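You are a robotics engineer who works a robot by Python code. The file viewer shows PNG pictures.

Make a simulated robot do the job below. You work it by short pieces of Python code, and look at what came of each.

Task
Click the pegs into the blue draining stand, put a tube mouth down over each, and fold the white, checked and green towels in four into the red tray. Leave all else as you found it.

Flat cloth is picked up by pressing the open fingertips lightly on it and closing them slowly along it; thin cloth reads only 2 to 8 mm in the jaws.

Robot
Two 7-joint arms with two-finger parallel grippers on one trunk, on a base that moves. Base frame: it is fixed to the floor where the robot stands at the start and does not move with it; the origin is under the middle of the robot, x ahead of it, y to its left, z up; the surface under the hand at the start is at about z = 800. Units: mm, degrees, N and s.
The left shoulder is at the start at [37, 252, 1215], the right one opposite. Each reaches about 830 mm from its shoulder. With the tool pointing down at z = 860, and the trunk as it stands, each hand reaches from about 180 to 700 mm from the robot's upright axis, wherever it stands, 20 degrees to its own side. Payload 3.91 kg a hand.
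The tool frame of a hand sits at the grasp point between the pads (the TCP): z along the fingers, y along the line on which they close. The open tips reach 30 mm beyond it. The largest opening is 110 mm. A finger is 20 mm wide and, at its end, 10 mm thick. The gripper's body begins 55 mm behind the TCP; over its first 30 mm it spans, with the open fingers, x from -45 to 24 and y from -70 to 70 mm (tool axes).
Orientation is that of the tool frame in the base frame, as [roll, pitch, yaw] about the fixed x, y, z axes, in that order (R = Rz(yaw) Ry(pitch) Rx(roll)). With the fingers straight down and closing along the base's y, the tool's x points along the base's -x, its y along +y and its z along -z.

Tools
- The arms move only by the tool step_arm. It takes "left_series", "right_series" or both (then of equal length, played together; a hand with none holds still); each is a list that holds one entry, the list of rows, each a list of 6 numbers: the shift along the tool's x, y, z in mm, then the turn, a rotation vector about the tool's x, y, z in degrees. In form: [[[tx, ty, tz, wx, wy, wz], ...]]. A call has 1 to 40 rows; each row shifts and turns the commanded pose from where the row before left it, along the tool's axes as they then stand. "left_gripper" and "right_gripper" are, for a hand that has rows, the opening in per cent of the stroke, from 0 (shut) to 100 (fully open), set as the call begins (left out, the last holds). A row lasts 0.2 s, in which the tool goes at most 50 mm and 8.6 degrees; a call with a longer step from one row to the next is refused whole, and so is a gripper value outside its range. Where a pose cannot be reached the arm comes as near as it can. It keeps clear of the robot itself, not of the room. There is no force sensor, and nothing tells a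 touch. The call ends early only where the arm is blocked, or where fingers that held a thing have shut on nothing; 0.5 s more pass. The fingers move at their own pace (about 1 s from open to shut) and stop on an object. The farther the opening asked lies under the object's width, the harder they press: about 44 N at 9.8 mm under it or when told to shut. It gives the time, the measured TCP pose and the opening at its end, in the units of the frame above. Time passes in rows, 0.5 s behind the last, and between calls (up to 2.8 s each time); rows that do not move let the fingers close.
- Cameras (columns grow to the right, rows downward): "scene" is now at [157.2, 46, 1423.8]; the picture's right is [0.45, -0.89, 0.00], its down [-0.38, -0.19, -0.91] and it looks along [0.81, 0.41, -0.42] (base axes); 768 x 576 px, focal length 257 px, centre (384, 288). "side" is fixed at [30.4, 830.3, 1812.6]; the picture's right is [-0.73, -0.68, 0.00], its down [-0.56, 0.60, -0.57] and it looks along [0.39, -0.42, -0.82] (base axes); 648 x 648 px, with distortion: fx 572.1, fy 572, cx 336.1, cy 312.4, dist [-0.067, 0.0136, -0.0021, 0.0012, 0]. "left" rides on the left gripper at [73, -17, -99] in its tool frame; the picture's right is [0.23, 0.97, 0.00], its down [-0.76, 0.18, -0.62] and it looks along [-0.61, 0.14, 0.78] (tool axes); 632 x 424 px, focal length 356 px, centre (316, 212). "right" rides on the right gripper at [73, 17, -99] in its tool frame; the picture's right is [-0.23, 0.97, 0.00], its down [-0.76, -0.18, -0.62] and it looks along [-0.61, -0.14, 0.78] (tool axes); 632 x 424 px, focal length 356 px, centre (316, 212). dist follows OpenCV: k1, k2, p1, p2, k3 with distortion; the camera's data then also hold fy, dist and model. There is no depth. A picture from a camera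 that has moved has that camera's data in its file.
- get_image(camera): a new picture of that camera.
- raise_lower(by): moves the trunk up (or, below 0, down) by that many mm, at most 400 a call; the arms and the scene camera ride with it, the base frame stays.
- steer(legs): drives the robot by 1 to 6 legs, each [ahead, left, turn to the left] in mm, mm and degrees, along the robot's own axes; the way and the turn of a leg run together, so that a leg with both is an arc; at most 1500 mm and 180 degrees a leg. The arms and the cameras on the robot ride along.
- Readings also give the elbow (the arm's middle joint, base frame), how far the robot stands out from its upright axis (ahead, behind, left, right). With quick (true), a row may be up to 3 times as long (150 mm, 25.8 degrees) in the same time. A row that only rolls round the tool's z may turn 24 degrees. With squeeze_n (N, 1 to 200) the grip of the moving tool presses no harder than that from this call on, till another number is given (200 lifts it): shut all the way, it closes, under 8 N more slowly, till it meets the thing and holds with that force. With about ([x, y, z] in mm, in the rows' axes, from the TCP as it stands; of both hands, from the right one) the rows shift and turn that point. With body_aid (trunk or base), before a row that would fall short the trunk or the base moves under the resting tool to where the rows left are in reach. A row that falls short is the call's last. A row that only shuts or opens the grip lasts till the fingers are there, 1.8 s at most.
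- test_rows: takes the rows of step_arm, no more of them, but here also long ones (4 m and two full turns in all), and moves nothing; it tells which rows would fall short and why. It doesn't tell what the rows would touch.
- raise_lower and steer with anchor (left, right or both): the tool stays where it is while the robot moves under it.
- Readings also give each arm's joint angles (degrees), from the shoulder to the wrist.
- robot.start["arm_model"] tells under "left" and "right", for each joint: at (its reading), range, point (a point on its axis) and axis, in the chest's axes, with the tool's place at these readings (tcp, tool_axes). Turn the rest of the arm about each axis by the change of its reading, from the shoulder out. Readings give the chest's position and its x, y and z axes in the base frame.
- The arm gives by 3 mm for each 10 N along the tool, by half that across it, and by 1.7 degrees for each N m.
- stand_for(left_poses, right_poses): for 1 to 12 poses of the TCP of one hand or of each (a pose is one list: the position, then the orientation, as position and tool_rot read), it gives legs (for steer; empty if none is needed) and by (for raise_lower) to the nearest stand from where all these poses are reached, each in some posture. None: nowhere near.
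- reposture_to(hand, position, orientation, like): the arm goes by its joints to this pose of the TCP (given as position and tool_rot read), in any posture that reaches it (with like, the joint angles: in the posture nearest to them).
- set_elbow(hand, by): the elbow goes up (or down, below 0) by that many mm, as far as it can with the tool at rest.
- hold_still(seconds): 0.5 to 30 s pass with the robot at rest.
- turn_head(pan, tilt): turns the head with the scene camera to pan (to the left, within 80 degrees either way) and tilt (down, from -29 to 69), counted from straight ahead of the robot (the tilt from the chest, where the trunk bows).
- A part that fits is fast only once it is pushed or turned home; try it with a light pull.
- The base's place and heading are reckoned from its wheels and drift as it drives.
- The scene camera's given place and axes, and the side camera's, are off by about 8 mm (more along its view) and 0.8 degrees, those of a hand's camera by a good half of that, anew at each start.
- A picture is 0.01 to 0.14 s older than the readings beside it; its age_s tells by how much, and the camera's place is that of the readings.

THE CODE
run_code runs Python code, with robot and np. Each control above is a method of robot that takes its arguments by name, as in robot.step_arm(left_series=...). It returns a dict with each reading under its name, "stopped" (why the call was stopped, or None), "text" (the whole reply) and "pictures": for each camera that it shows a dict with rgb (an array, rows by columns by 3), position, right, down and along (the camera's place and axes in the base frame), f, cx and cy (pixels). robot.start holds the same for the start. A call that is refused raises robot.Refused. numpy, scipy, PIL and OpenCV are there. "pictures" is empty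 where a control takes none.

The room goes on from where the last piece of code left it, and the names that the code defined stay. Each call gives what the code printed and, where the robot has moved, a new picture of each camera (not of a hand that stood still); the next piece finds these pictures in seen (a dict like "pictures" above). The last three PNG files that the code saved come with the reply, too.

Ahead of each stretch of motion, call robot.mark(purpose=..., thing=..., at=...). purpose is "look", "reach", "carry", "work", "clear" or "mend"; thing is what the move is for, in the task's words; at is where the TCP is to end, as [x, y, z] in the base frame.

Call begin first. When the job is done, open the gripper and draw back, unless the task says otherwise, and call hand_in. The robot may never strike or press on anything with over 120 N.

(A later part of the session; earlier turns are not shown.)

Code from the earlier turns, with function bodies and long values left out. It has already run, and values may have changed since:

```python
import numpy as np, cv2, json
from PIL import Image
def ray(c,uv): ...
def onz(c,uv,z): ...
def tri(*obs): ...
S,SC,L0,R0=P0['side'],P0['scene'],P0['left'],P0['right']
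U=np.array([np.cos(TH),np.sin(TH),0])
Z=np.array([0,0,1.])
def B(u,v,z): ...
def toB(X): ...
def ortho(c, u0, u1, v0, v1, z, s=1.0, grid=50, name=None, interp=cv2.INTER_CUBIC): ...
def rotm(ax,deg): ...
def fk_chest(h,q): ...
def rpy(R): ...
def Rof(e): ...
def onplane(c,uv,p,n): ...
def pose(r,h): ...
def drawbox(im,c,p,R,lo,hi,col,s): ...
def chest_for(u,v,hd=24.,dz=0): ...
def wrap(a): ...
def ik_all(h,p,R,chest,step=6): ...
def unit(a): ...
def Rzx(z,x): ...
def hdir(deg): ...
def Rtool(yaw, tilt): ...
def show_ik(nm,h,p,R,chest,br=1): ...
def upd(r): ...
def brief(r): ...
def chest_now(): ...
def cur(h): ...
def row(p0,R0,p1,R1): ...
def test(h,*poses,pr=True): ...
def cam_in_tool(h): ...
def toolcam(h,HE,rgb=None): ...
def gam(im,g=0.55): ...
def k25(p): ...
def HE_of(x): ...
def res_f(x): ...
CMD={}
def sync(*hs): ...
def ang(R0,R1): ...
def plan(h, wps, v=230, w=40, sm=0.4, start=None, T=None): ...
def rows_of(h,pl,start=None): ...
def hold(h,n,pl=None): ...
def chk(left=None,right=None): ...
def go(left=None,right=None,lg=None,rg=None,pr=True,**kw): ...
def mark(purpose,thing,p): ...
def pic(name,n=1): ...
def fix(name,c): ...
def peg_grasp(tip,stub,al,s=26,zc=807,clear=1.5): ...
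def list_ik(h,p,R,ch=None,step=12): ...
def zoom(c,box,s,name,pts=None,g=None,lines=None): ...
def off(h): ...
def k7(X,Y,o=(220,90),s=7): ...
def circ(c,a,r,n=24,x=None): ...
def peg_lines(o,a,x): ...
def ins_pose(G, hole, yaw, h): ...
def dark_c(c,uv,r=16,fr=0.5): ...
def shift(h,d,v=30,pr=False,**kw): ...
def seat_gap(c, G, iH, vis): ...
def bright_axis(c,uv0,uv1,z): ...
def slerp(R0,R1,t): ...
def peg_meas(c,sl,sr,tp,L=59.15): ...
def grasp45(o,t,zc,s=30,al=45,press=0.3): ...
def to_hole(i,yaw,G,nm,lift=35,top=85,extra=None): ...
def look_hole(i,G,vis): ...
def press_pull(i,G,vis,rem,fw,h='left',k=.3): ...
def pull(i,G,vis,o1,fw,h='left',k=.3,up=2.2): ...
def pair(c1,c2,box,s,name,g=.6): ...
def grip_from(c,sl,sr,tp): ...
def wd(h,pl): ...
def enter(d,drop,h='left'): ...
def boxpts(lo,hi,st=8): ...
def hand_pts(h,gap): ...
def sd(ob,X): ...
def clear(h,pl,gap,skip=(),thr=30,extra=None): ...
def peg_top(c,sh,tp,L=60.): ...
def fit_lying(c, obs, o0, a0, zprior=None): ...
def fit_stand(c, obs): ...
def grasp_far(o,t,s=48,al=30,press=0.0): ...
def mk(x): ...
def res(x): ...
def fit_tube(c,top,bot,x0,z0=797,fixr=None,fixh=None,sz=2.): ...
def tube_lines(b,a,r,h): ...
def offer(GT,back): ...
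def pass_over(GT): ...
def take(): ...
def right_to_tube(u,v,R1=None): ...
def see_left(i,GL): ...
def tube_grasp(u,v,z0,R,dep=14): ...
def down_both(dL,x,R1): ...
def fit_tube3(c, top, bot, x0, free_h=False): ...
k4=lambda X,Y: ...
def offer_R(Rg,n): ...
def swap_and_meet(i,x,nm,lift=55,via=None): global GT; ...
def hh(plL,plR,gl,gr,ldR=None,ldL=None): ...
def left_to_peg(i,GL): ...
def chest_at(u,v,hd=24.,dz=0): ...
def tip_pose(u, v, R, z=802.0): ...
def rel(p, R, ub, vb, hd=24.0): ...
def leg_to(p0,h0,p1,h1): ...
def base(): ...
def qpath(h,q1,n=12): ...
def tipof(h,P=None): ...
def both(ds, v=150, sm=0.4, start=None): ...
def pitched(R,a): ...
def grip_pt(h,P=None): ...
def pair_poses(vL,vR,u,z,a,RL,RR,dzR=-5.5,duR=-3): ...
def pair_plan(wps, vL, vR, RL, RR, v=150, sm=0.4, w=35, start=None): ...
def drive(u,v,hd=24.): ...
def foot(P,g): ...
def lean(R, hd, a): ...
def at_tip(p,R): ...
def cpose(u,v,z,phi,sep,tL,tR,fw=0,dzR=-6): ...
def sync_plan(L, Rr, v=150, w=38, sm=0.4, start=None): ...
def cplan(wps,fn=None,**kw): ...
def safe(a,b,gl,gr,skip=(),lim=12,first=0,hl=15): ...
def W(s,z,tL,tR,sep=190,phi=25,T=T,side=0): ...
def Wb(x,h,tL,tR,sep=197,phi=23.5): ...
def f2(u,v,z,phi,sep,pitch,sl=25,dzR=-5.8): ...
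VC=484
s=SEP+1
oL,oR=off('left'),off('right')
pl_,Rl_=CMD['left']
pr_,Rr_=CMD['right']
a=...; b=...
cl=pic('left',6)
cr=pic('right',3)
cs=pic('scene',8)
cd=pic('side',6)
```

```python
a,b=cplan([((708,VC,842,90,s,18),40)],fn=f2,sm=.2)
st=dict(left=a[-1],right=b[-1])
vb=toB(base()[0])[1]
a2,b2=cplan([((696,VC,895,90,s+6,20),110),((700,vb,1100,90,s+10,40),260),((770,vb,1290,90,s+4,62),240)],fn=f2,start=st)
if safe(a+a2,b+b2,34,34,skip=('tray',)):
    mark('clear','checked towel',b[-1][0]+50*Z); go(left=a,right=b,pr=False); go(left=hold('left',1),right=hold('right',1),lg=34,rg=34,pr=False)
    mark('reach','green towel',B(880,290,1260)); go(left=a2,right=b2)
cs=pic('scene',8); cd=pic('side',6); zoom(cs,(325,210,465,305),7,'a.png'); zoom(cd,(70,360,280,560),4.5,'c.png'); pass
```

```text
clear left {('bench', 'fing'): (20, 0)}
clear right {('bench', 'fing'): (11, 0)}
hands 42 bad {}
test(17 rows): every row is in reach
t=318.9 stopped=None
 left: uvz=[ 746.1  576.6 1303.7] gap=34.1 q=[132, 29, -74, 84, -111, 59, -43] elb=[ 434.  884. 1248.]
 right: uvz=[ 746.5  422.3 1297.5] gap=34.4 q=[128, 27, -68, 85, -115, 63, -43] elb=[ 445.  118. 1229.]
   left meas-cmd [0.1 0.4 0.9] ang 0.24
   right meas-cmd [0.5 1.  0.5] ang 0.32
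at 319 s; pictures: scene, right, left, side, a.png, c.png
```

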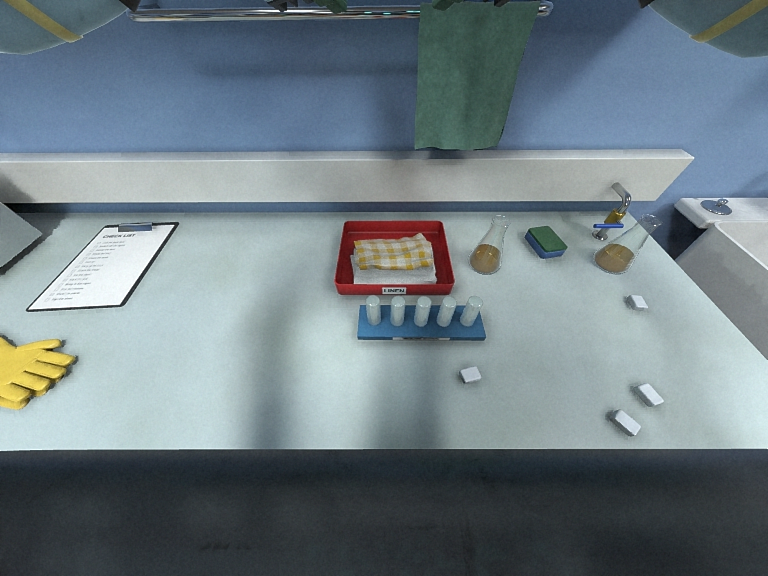

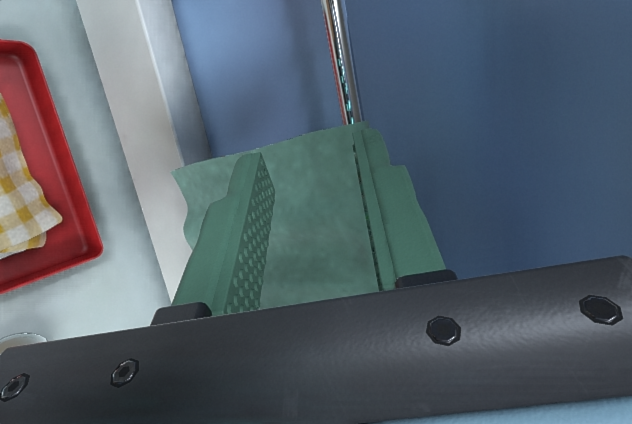

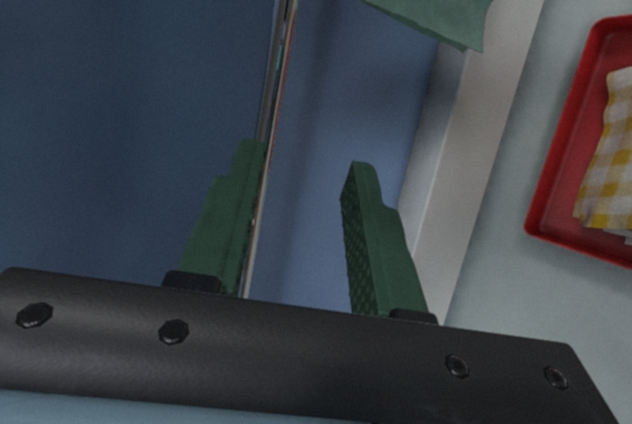

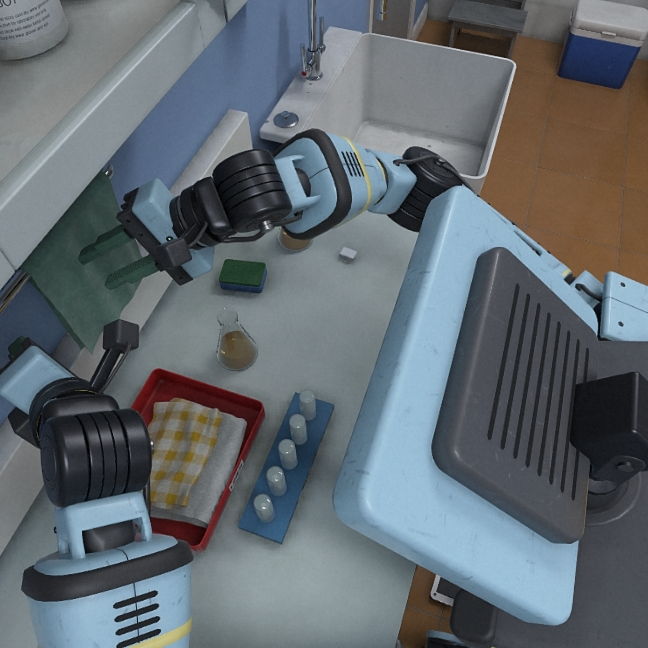

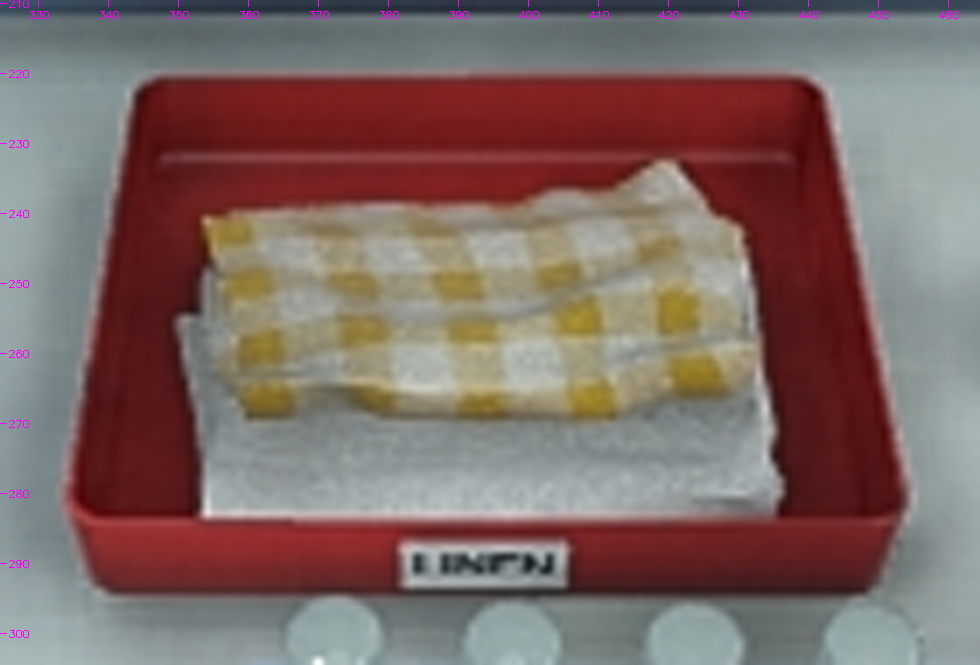

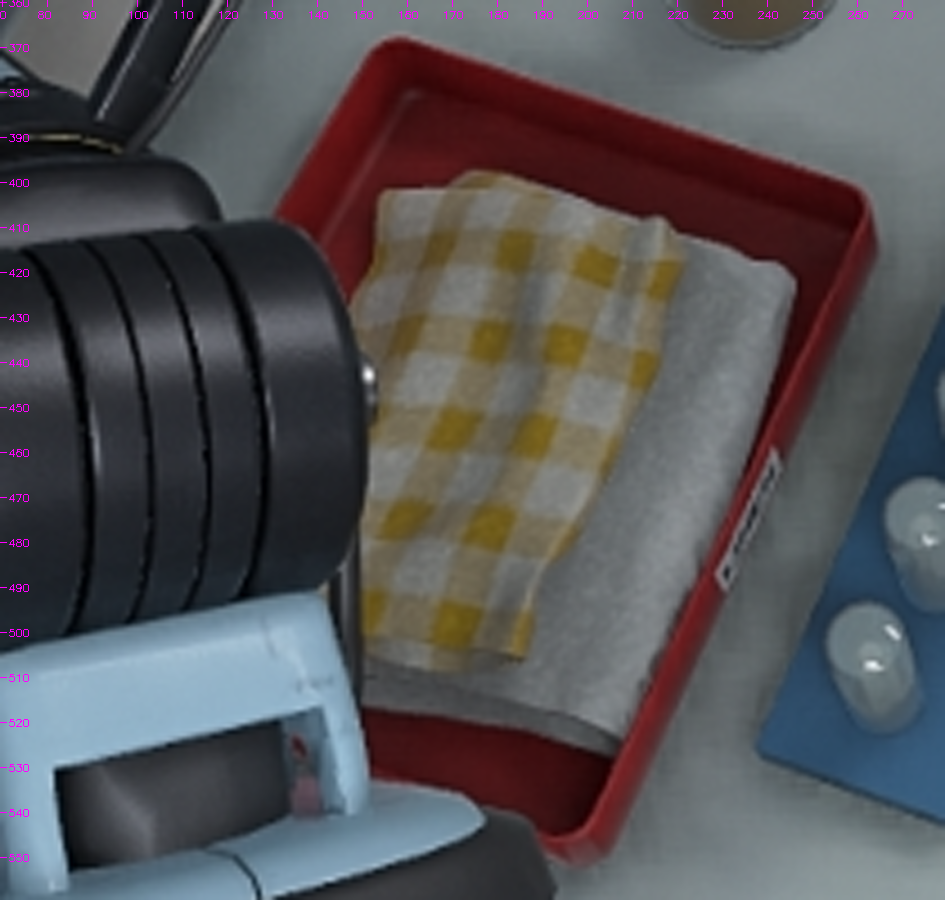

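```python
import inspect
cL=pic('left',3); cR=pic('right',3); cS=pic('scene',3)
Image.fromarray(np.vstack([cL['rgb'],cR['rgb']])).resize((948,1272),Image.LANCZOS).save('a.png')
Image.fromarray(cS['rgb']).resize((1152,864),Image.LANCZOS).save('b.png')
Image.fromarray(pic('side',2)['rgb']).resize((1100,1100),Image.LANCZOS).save('c.png')
```

```text
at 319 s; pictures: a.png, b.png, c.png
```

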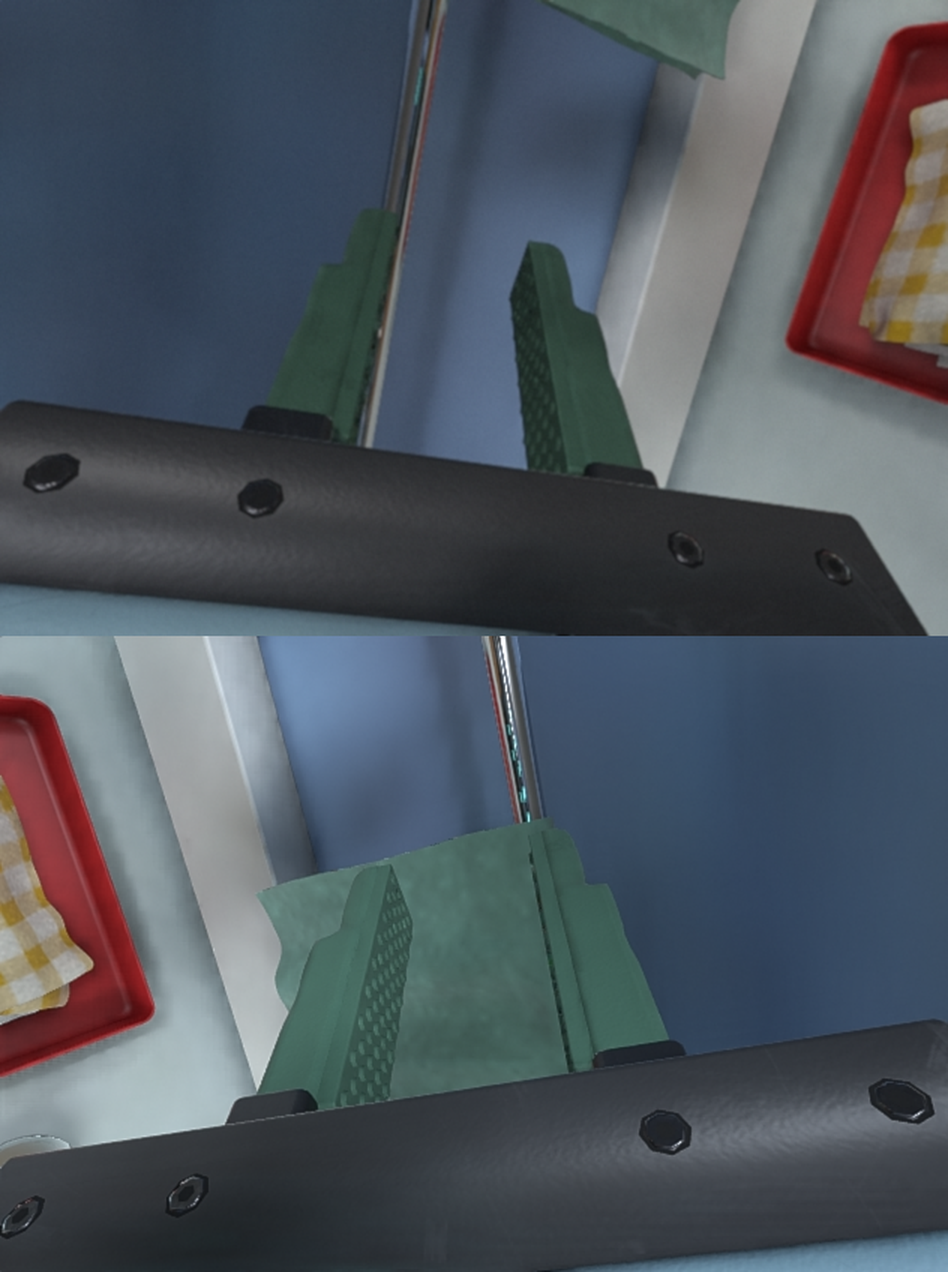

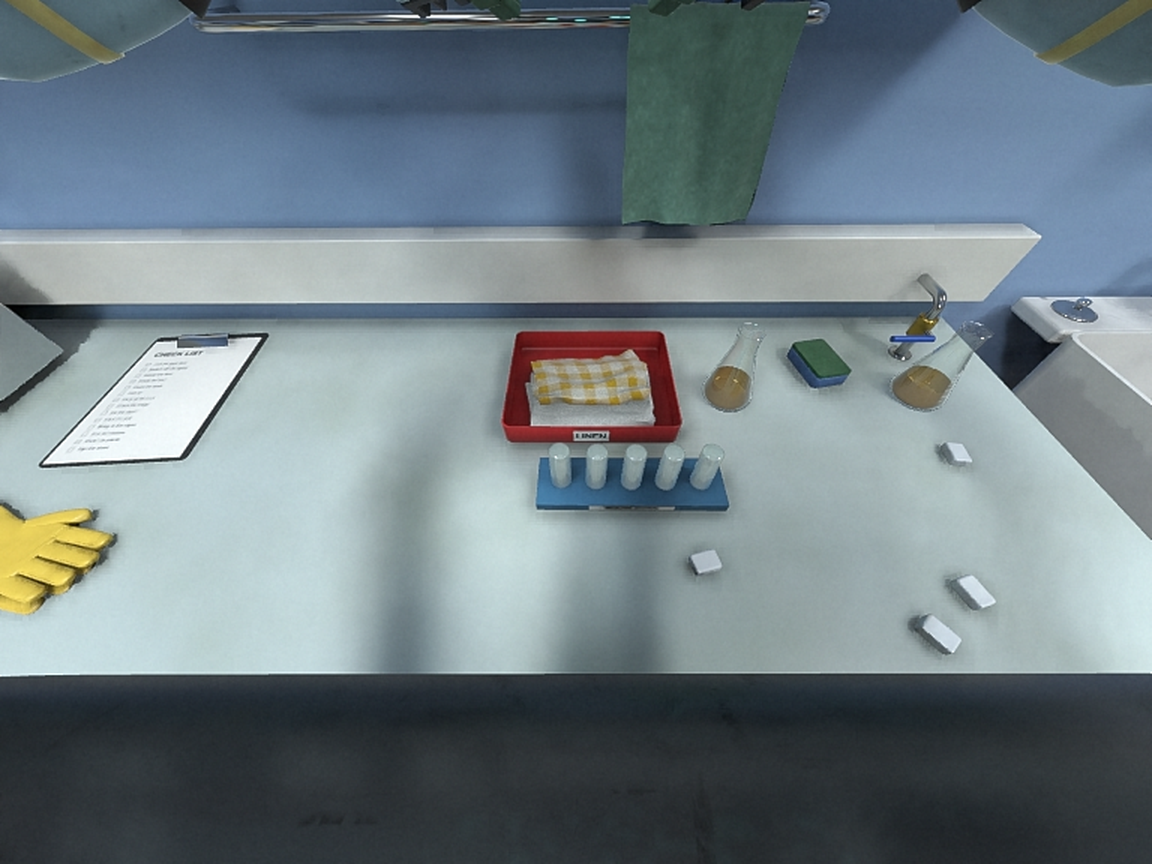

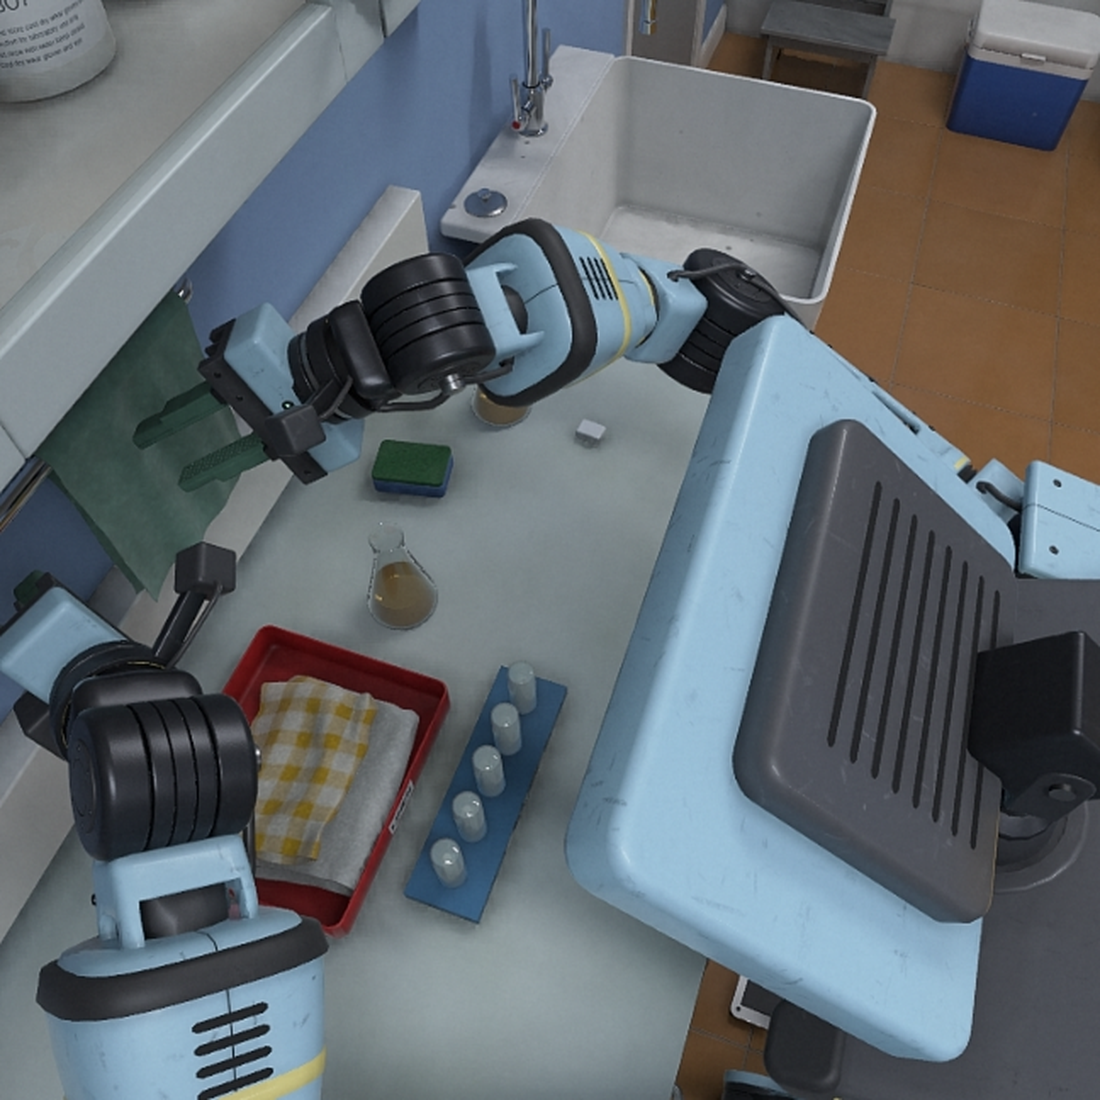

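```python
cL=pic('left',8); cR=pic('right',8)
zoom(cL,(350,0,510,70),7,'a.png',g=.7)
zoom(cR,(160,100,400,260),5,'b.png',g=.7)
cD=pic('side',8)
zoom(cD,(10,150,160,370),6,'c.png',g=.7)
```

```text
at 319 s; pictures: a.png, b.png, c.png
```

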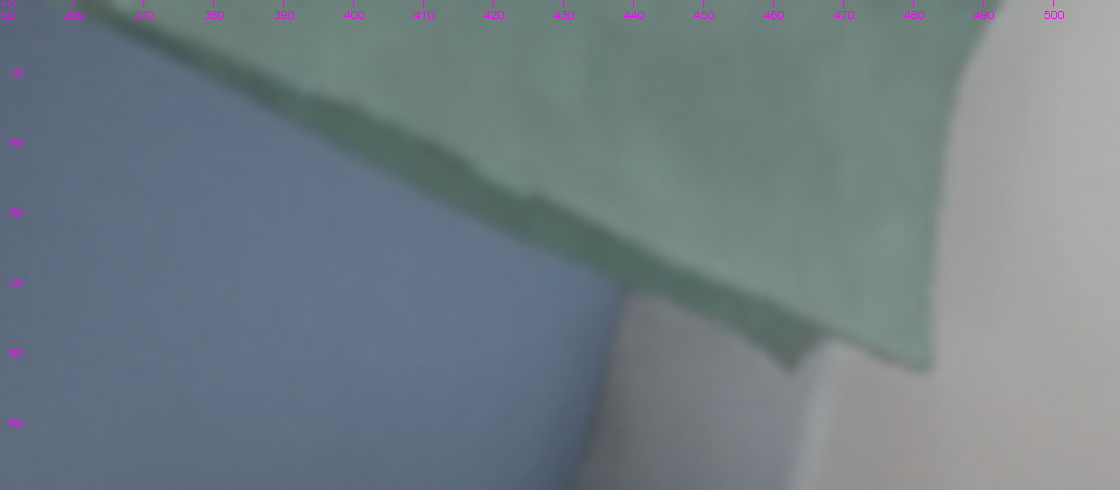

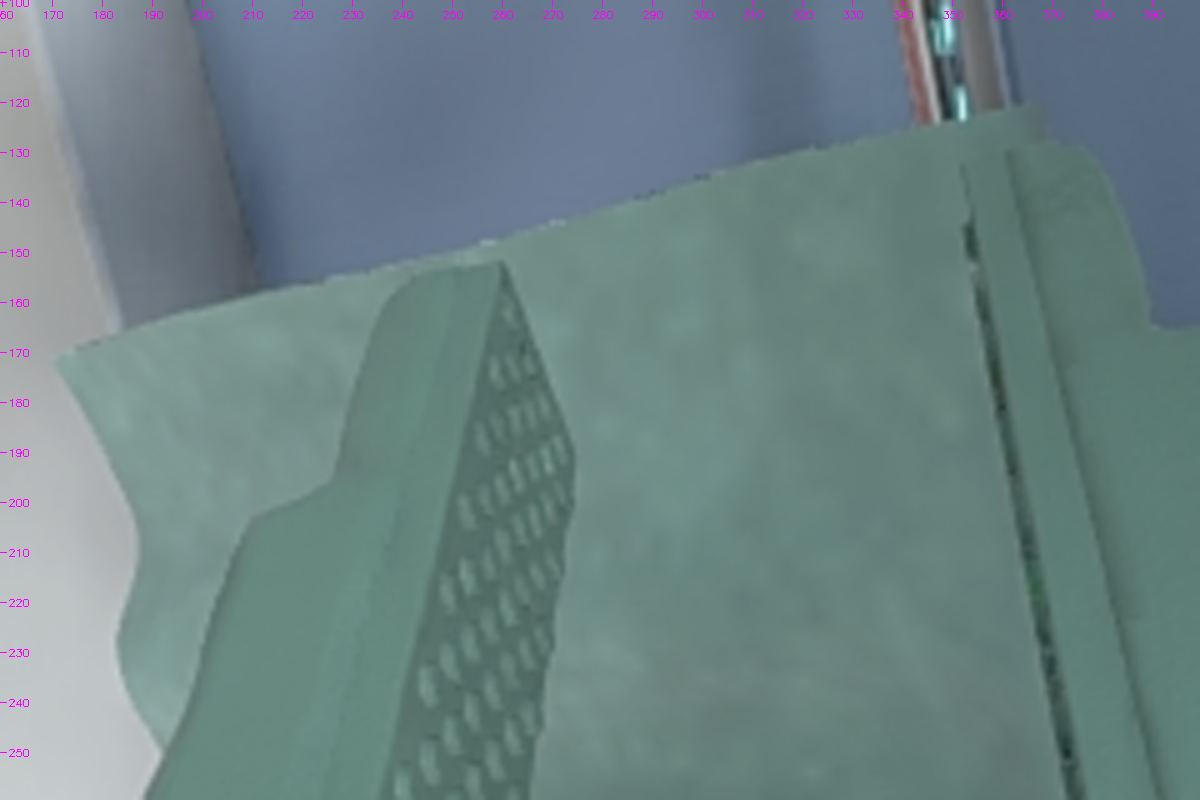

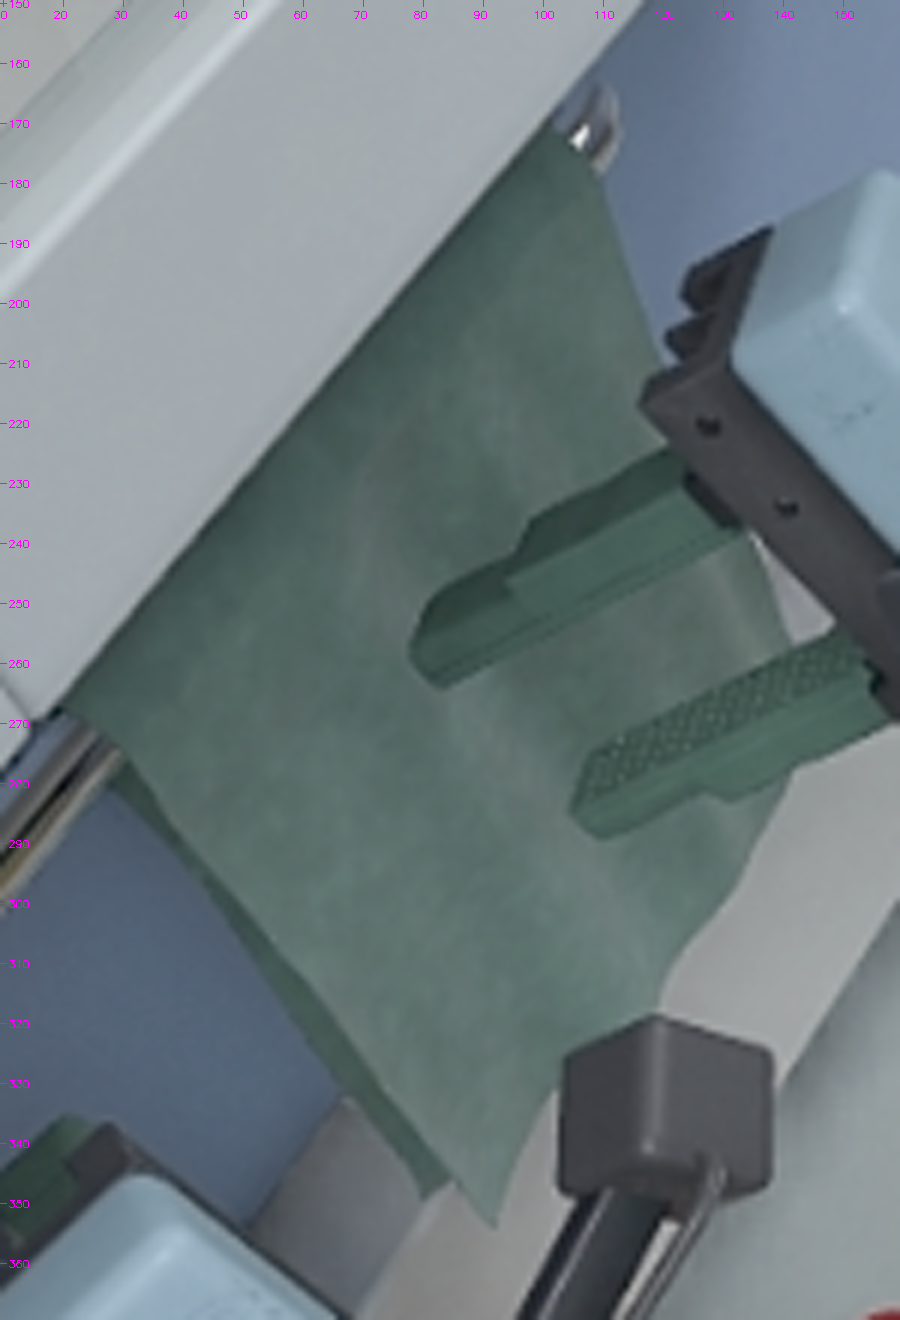

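```python
G0={'L':cL,'R':cR,'S':cS,'D':cD}
X,e=tri((cL,(482.5,52)),(cR,(170.5,170.5))); print('front corner',toB(X),e)
for k,c in G0.items(): print(k,toB(c['position']))
# rail rays
def uz(c,px):
    d=ray(c,px); return toB(c['position'])[[0,2]],np.array([d@U,d@Z])/np.hypot(d@U,d@Z)
zoom(cL,(230,0,330,140),7,'a.png',g=.8)
zoom(cR,(300,0,400,140),7,'b.png',g=.8)
zoom(cS,(380,0,580,60),6,'c.png',g=.8)
```

```text
front corner [ 876.4  438.2 1039. ] [2.293634158702738, 2.293634158702615]
L [ 646.8  547.3 1371.5]
R [ 655.4  446.8 1365.4]
S [ 273.9  497.2 1311. ]
D [ 365.5  746.2 1812.6]
at 319 s; pictures: a.png, b.png, c.png
```

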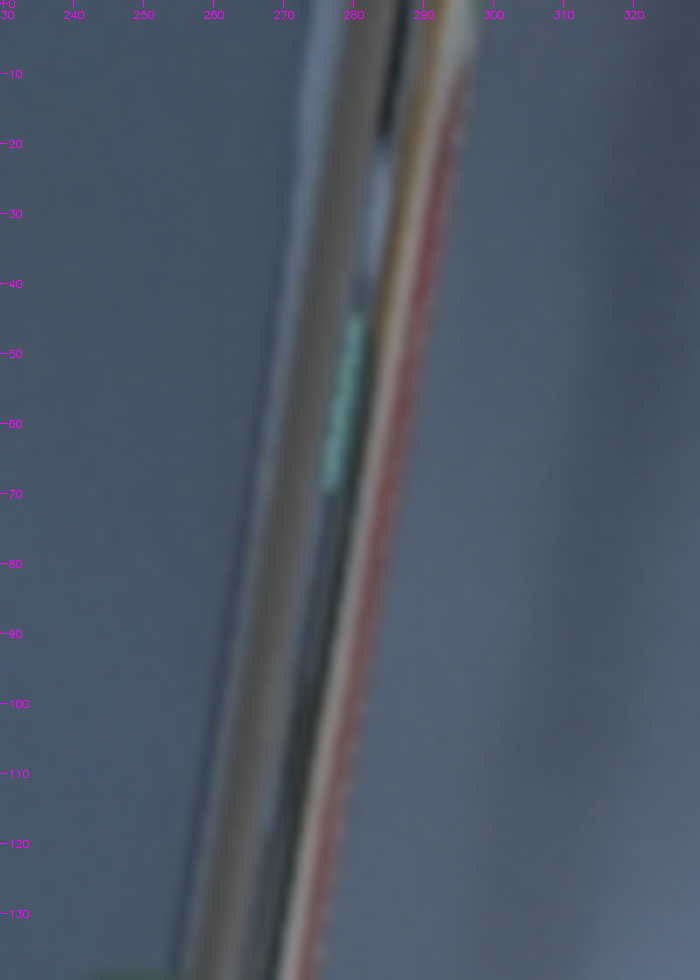

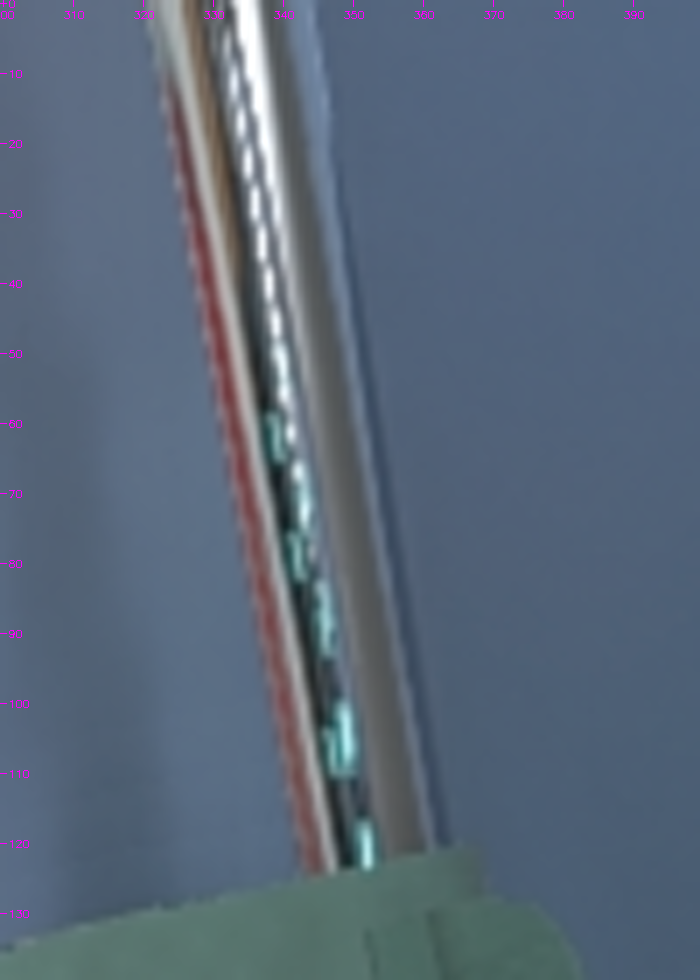

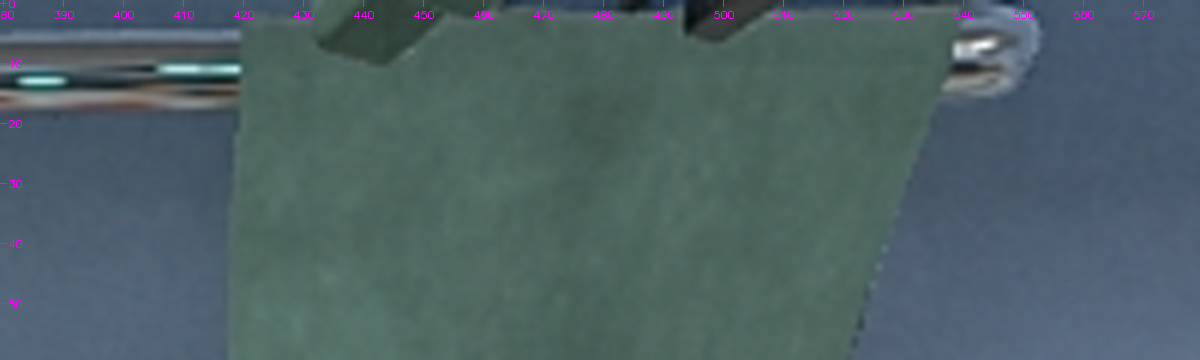

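```python
def rl(c,p1,p2,nm):
    o,d1=uz(c,p1); _,d2=uz(c,p2); a1=np.degrees(np.arctan2(d1[1],d1[0])); a2=np.degrees(np.arctan2(d2[1],d2[0])); a=(a1+a2)/2
    s=f'{nm}: ang {a:.2f} width {abs(a1-a2):.2f}'
    for u in (880,890,900):
        r=(u-o[0])/np.cos(np.radians(a)); s+=f' | u{u}: z {o[1]+r*np.sin(np.radians(a)):.1f} D {2*r*np.sin(np.radians(abs(a1-a2)/2)):.1f}'
    print(s)
rl(cL,(271.5,20),(295,22),'L1'); rl(cL,(255,120),(276.5,123),'L2')
rl(cR,(323,22),(346,18),'R1'); rl(cR,(341,114),(362,110),'R2')
rl(cS,(400,4),(400,17.5),'S')
# towel's left edge on the rail
X,e=tri((cR,(352,123)),(cS,(419.5,11))); print(toB(X),e)
X,e=tri((cR,(352,123)),(cD,(27,271))); print(toB(X),e)
for u in (876,885,895):
    print(u,[toB(onplane(c,p,B(u,0,0),U)) for c,p in ((cR,(352,123)),(cS,(419.5,11)),(cS,(538,9)),(cS,(548,9)))])
X,e=tri((cS,(415,149)),(cL,(482.5,52))); print('corner S-L',toB(X),e)
X,e=tri((cS,(415,149)),(cR,(170.5,170.5))); print('corner S-R',toB(X),e)
print('back corner',[toB(onplane(cL,(463,53),B(u,0,0),U)) for u in (890,900,910)])
X,e=tri((cD,(80,349.5)),(cL,(463,53))); print('back corner D-L',toB(X),e)
X,e=tri((cD,(92,354)),(cL,(482.5,52))); print('front corner D-L',toB(X),e)
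```

```text
L1: ang -26.11 width 3.37 | u880: z 1257.2 D 15.3 | u890: z 1252.3 D 15.9 | u900: z 1247.4 D 16.6
L2: ang -26.05 width 3.30 | u880: z 1257.5 D 14.9 | u890: z 1252.6 D 15.6 | u900: z 1247.7 D 16.2
R1: ang -27.50 width 3.37 | u880: z 1248.6 D 14.9 | u890: z 1243.3 D 15.6 | u900: z 1238.1 D 16.2
R2: ang -27.43 width 3.26 | u880: z 1248.9 D 14.4 | u890: z 1243.7 D 15.0 | u900: z 1238.5 D 15.7
S: ang -4.92 width 1.39 | u880: z 1258.9 D 14.8 | u890: z 1258.0 D 15.0 | u900: z 1257.2 D 15.3
[ 854.5  446.  1261. ] [0.49467241462407563, 0.4946724146240055]
[ 891.9  443.4 1245.8] [4.85769826825044, 4.857698268250563]
876 [array([ 876. ,  446.5, 1249.9]), array([ 876. ,  443.6, 1259.1]), array([ 876. ,  255.8, 1261.3]), array([ 876. ,  239.9, 1261.3])]
885 [array([ 885. ,  446.5, 1245.2]), array([ 885. ,  442.8, 1258.3]), array([ 885. ,  252.2, 1260.6]), array([ 885. ,  236.1, 1260.6])]
895 [array([ 895. ,  446.5, 1239.9]), array([ 895. ,  442. , 1257.4]), array([ 895. ,  248.2, 1259.7]), array([ 895. ,  231.8, 1259.8])]
corner S-L [ 875.9  435.2 1045.7] [4.734034584160564, 4.73403458416058]
corner S-R [ 863.6  435.3 1053.1] [3.163776844442002, 3.163776844442223]
back corner [array([ 890. ,  442.6, 1053.9]), array([ 900. ,  438.3, 1040.9]), array([ 910. ,  434. , 1027.8])]
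back corner D-L [ 906.6  434.8 1035.2] [2.173043505270779, 2.1730435052707864]
front corner D-L [ 874.2  440.3 1049. ] [1.7554615124970783, 1.7554615124970794]
at 319 s; pictures: none, as the robot has not moved
```

```python
mark('reach','green towel',B(745,350,1300))
r=drive(88,351)
cL=pic('left',4); cR=pic('right',4); cS=pic('scene',3); G1={'L':cL,'R':cR,'S':cS}
Image.fromarray(np.vstack([cL['rgb'],cR['rgb']])).resize((948,1272),Image.LANCZOS).save('a.png')
```

```text
None [ 90.  350.1   0. ] 24.0
t=321.1 stopped=None
 left: uvz=[ 749.   427.2 1303.1] gap=34.1 q=[132, 29, -74, 84, -111, 59, -42] elb=[ 437.  735. 1248.]
 right: uvz=[ 749.   272.7 1297.1] gap=34.4 q=[128, 27, -68, 85, -115, 63, -43] elb=[ 447.  -31. 1229.]
at 321 s; pictures: scene, right, left, side, a.png
```

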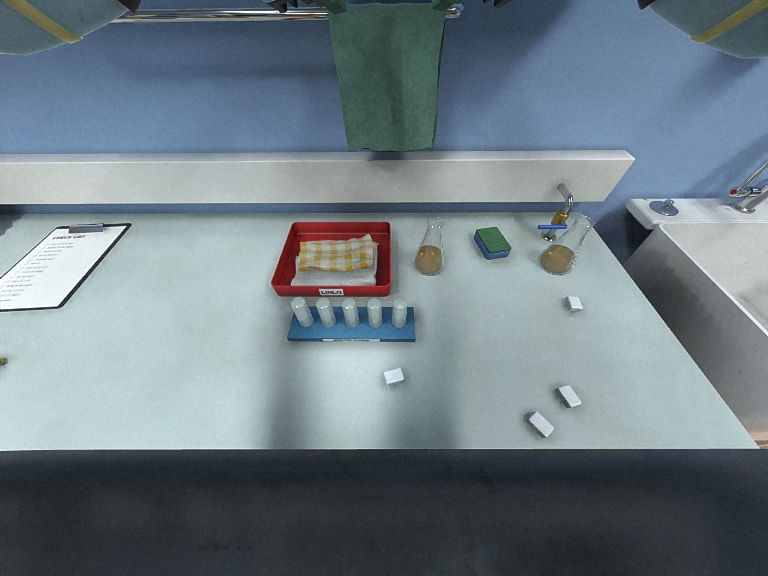

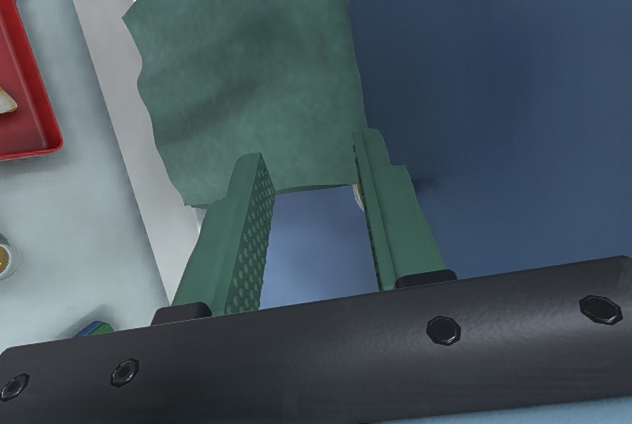

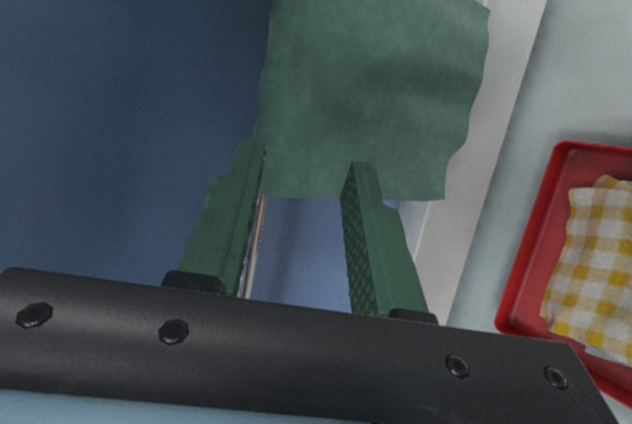

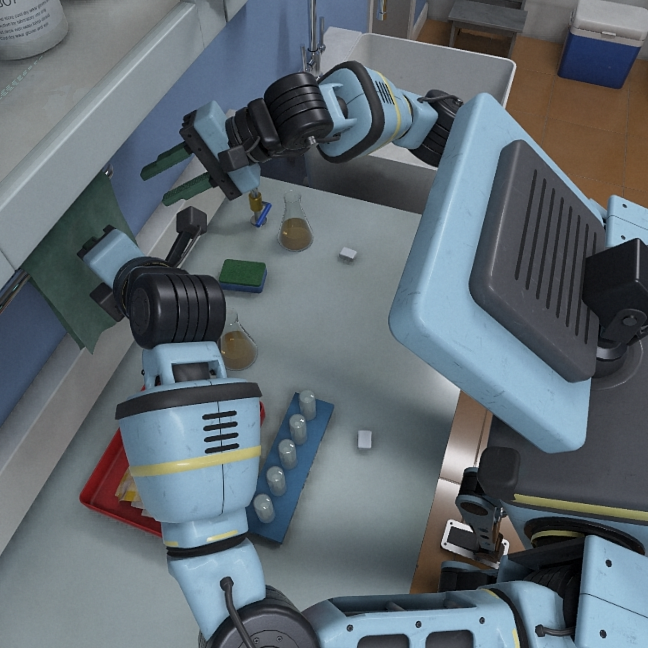

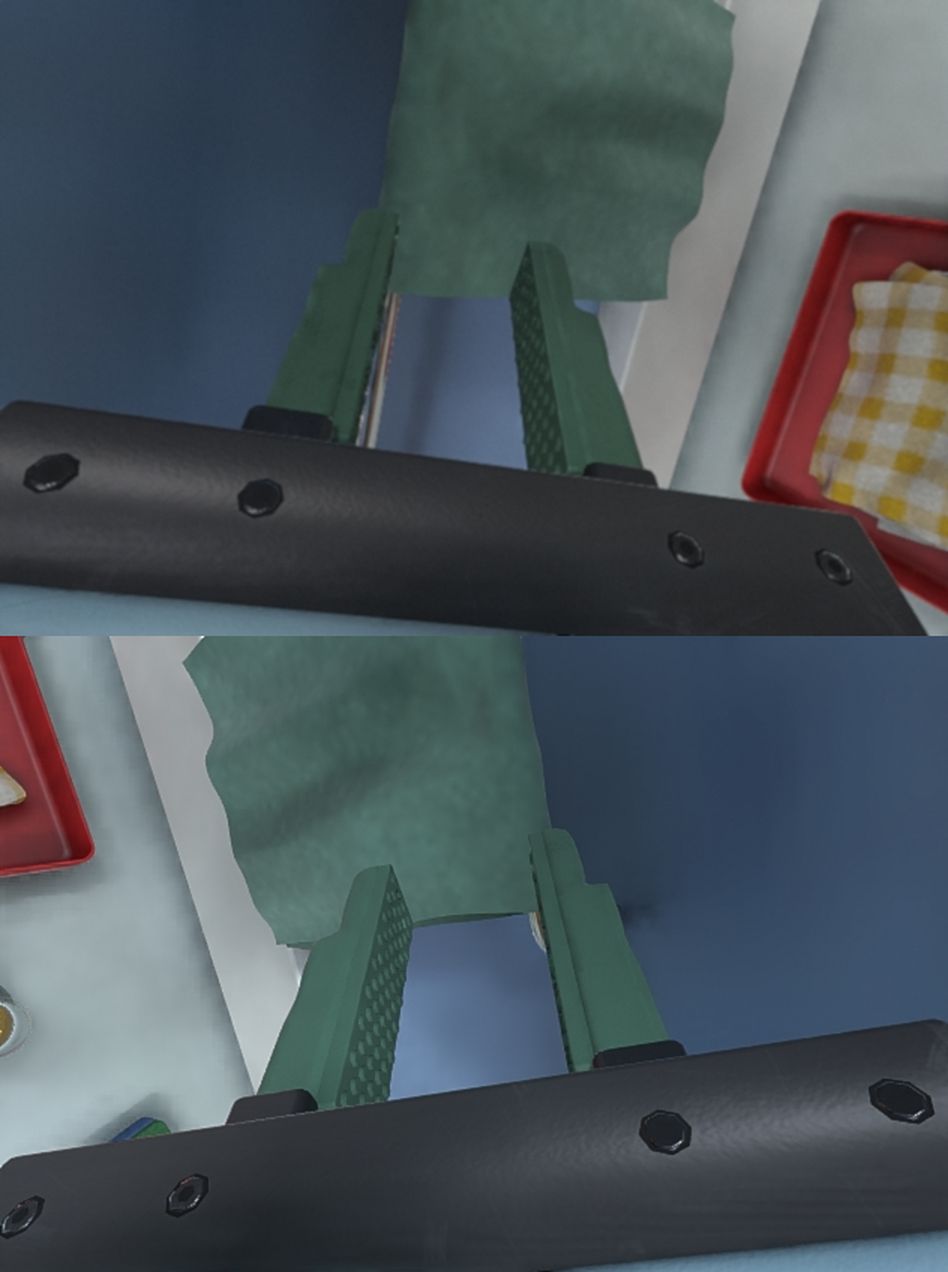

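```python
print('corner R-R',[ (toB(X),e) for X,e in [tri((G0['R'],(170.5,170.5)),(cR,(122,17.5)))]])
print('corner L-L',[ (toB(X),e) for X,e in [tri((G0['L'],(482.5,52)),(cL,(445,199.5)))]])
print('S-S edge',[ (toB(X),e) for X,e in [tri((G0['S'],(538,9)),(cS,(446.5,11)))]])
for u in (878,885):
    print(u,toB(onplane(cL,(263,196),B(u,0,0),U)),toB(onplane(cR,(357,184),B(u,0,0),U)),toB(onplane(cR,(184,205),B(u,0,0),U)))
zoom(cR,(160,150,400,240),5,'a.png',g=.7)
zoom(cS,(310,0,480,170),6,'b.png',g=.7)
zoom(cL,(220,0,500,240),4,'c.png',g=.7)
```

```text
corner R-R [(array([ 881.8,  437.7, 1026.6]), [0.10224636330765594, 0.10224636330758786])]
corner L-L [(array([ 877. ,  438.4, 1039.6]), [1.4139493702705077, 1.4139493702704926])]
S-S edge [(array([ 895. ,  248.1, 1258.7]), [1.0587733182219834, 1.058773318221877])]
878 [ 878.   450.  1251.5] [ 878.   254.8 1245. ] [ 878.   251.1 1040.9]
885 [ 885.   451.6 1247.9] [ 885.   253.5 1241.1] [ 885.   249.6 1030.6]
at 321 s; pictures: a.png, b.png, c.png
```

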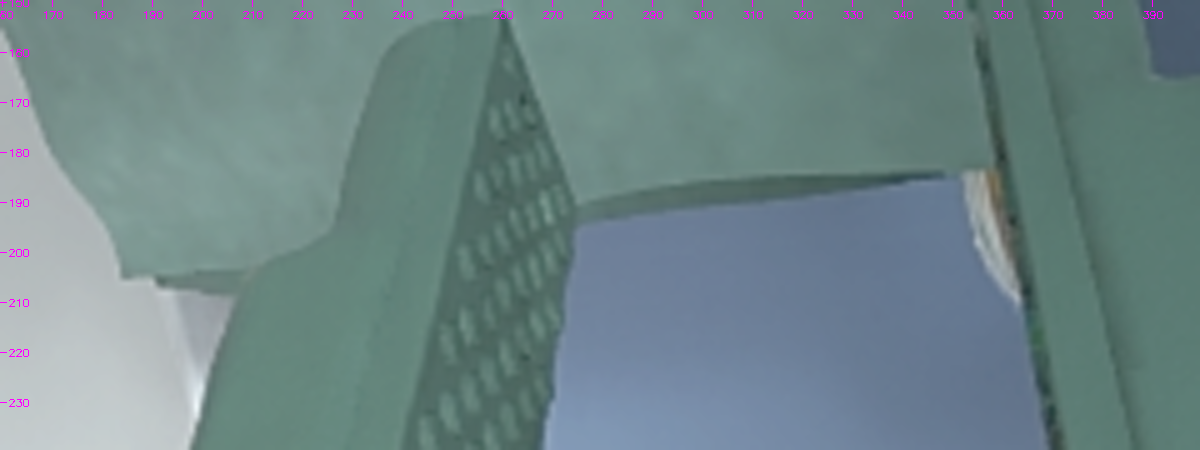

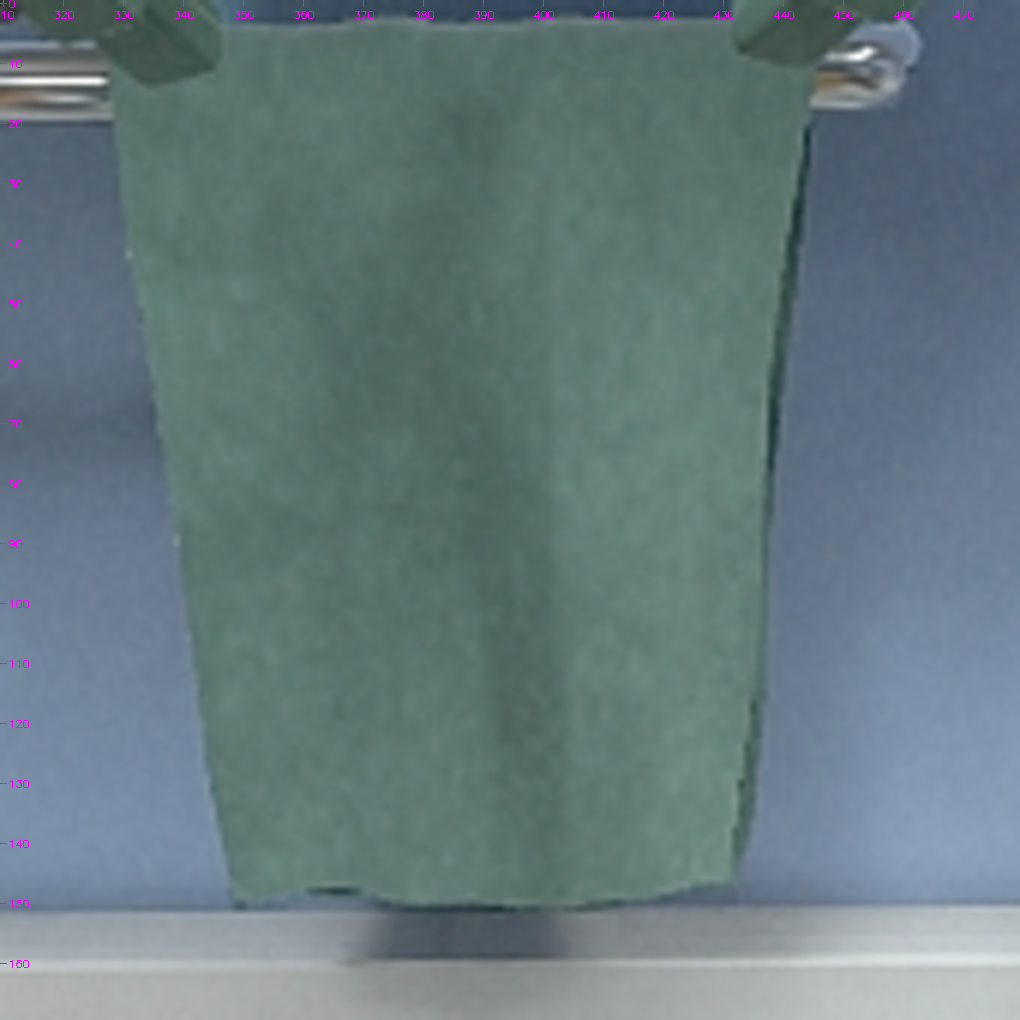

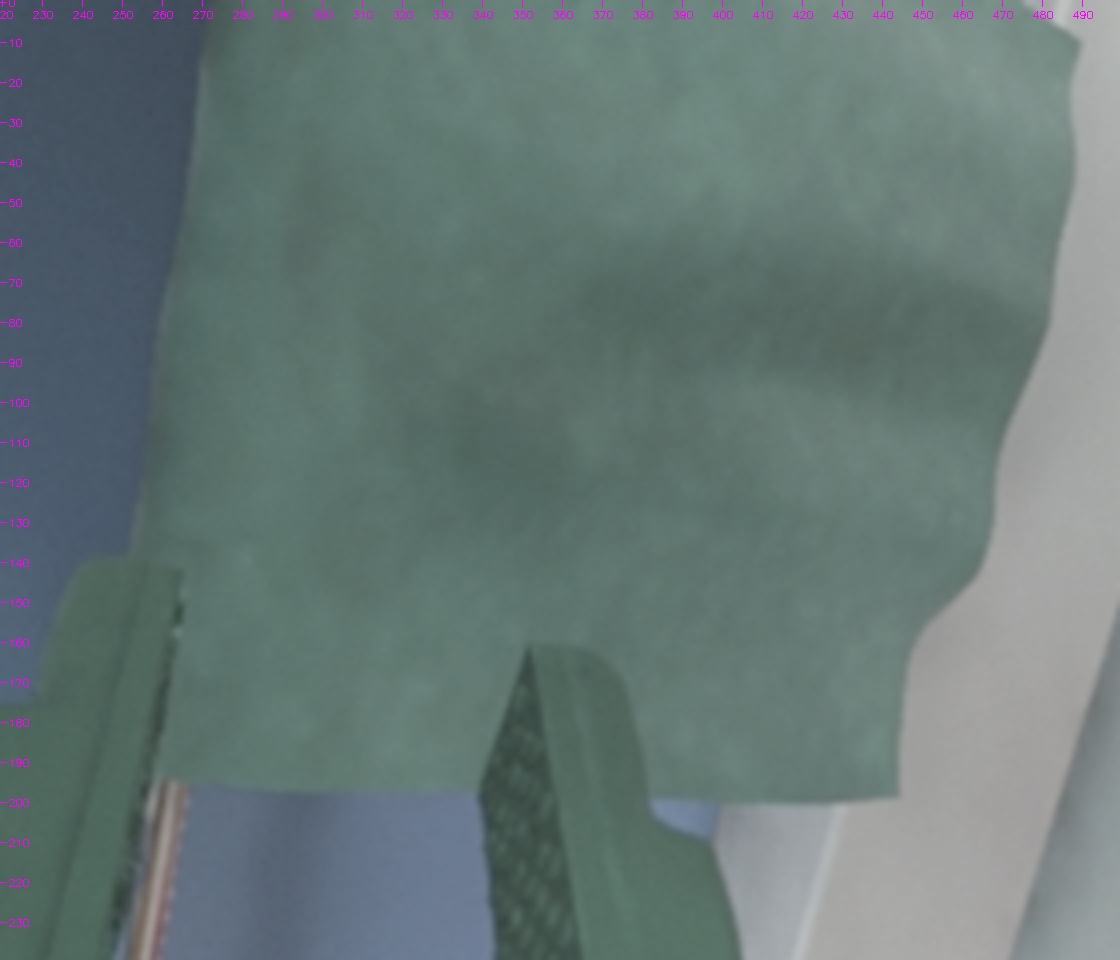

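```python
RU,RZ,RV=890.,1251.5,352.
def rp(s,pitch=62,sep=132,dn=0):
    a=np.array([np.sin(np.radians(pitch)),-np.cos(np.radians(pitch))]); n=np.array([-a[1],a[0]])
    q=np.array([RU,RZ])+s*a+dn*n
    return (q[0],RV,q[1],90,sep,pitch,25,-7.5)
for pitch in (55,58,62):
    a,b=cplan([(rp(-45,pitch),170),(rp(12,pitch),70)],fn=f2)
    print(pitch,wd('left',a)[-1],wd('right',b)[-1]); print(safe(a,b,46,46,skip=('green','rail')))
    ch=chest_now()
    show_ik('g','left',*a[-1],ch); show_ik('g','right',*b[-1],ch)
print(toB(chest_now()[0]))
```

```text
55 631.0 629.0
clear left {}
clear right {}
hands 46 bad {}
test(9 rows): every row is in reach
True
g left n 36 marg 31 [134.   8. -88.  33. -80.  49. -77.] elb [ 463.  614. 1261.] d 631 elb z 1202..1307
g right n 33 marg 31 [133.   8. -87.  35. -82.  49. -75.] elb [ 465.   81. 1256.] d 629 elb z 1193..1310
58 623.0 621.0
clear left {}
clear right {}
hands 46 bad {}
test(9 rows): every row is in reach
True
g left n 29 marg 34 [134.  11. -89.  39. -83.  46. -74.] elb [ 463.  631. 1258.] d 623 elb z 1181..1317
g right n 27 marg 33 [133.  10. -88.  40. -86.  45. -72.] elb [ 465.   65. 1253.] d 621 elb z 1173..1316
62 613.0 612.0
clear left {}
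clear right {}
hands 46 bad {}
test(9 rows): every row is in reach
True
g left n 26 marg 36 [133.  13. -90.  46. -88.  41. -69.] elb [ 462.  648. 1254.] d 613 elb z 1159..1326
g right n 25 marg 36 [132.  13. -89.  46. -91.  41. -67.] elb [ 465.   49. 1249.] d 612 elb z 1152..1324
[ 129.6  347.4 1160.3]
at 321 s; pictures: scene, side
```

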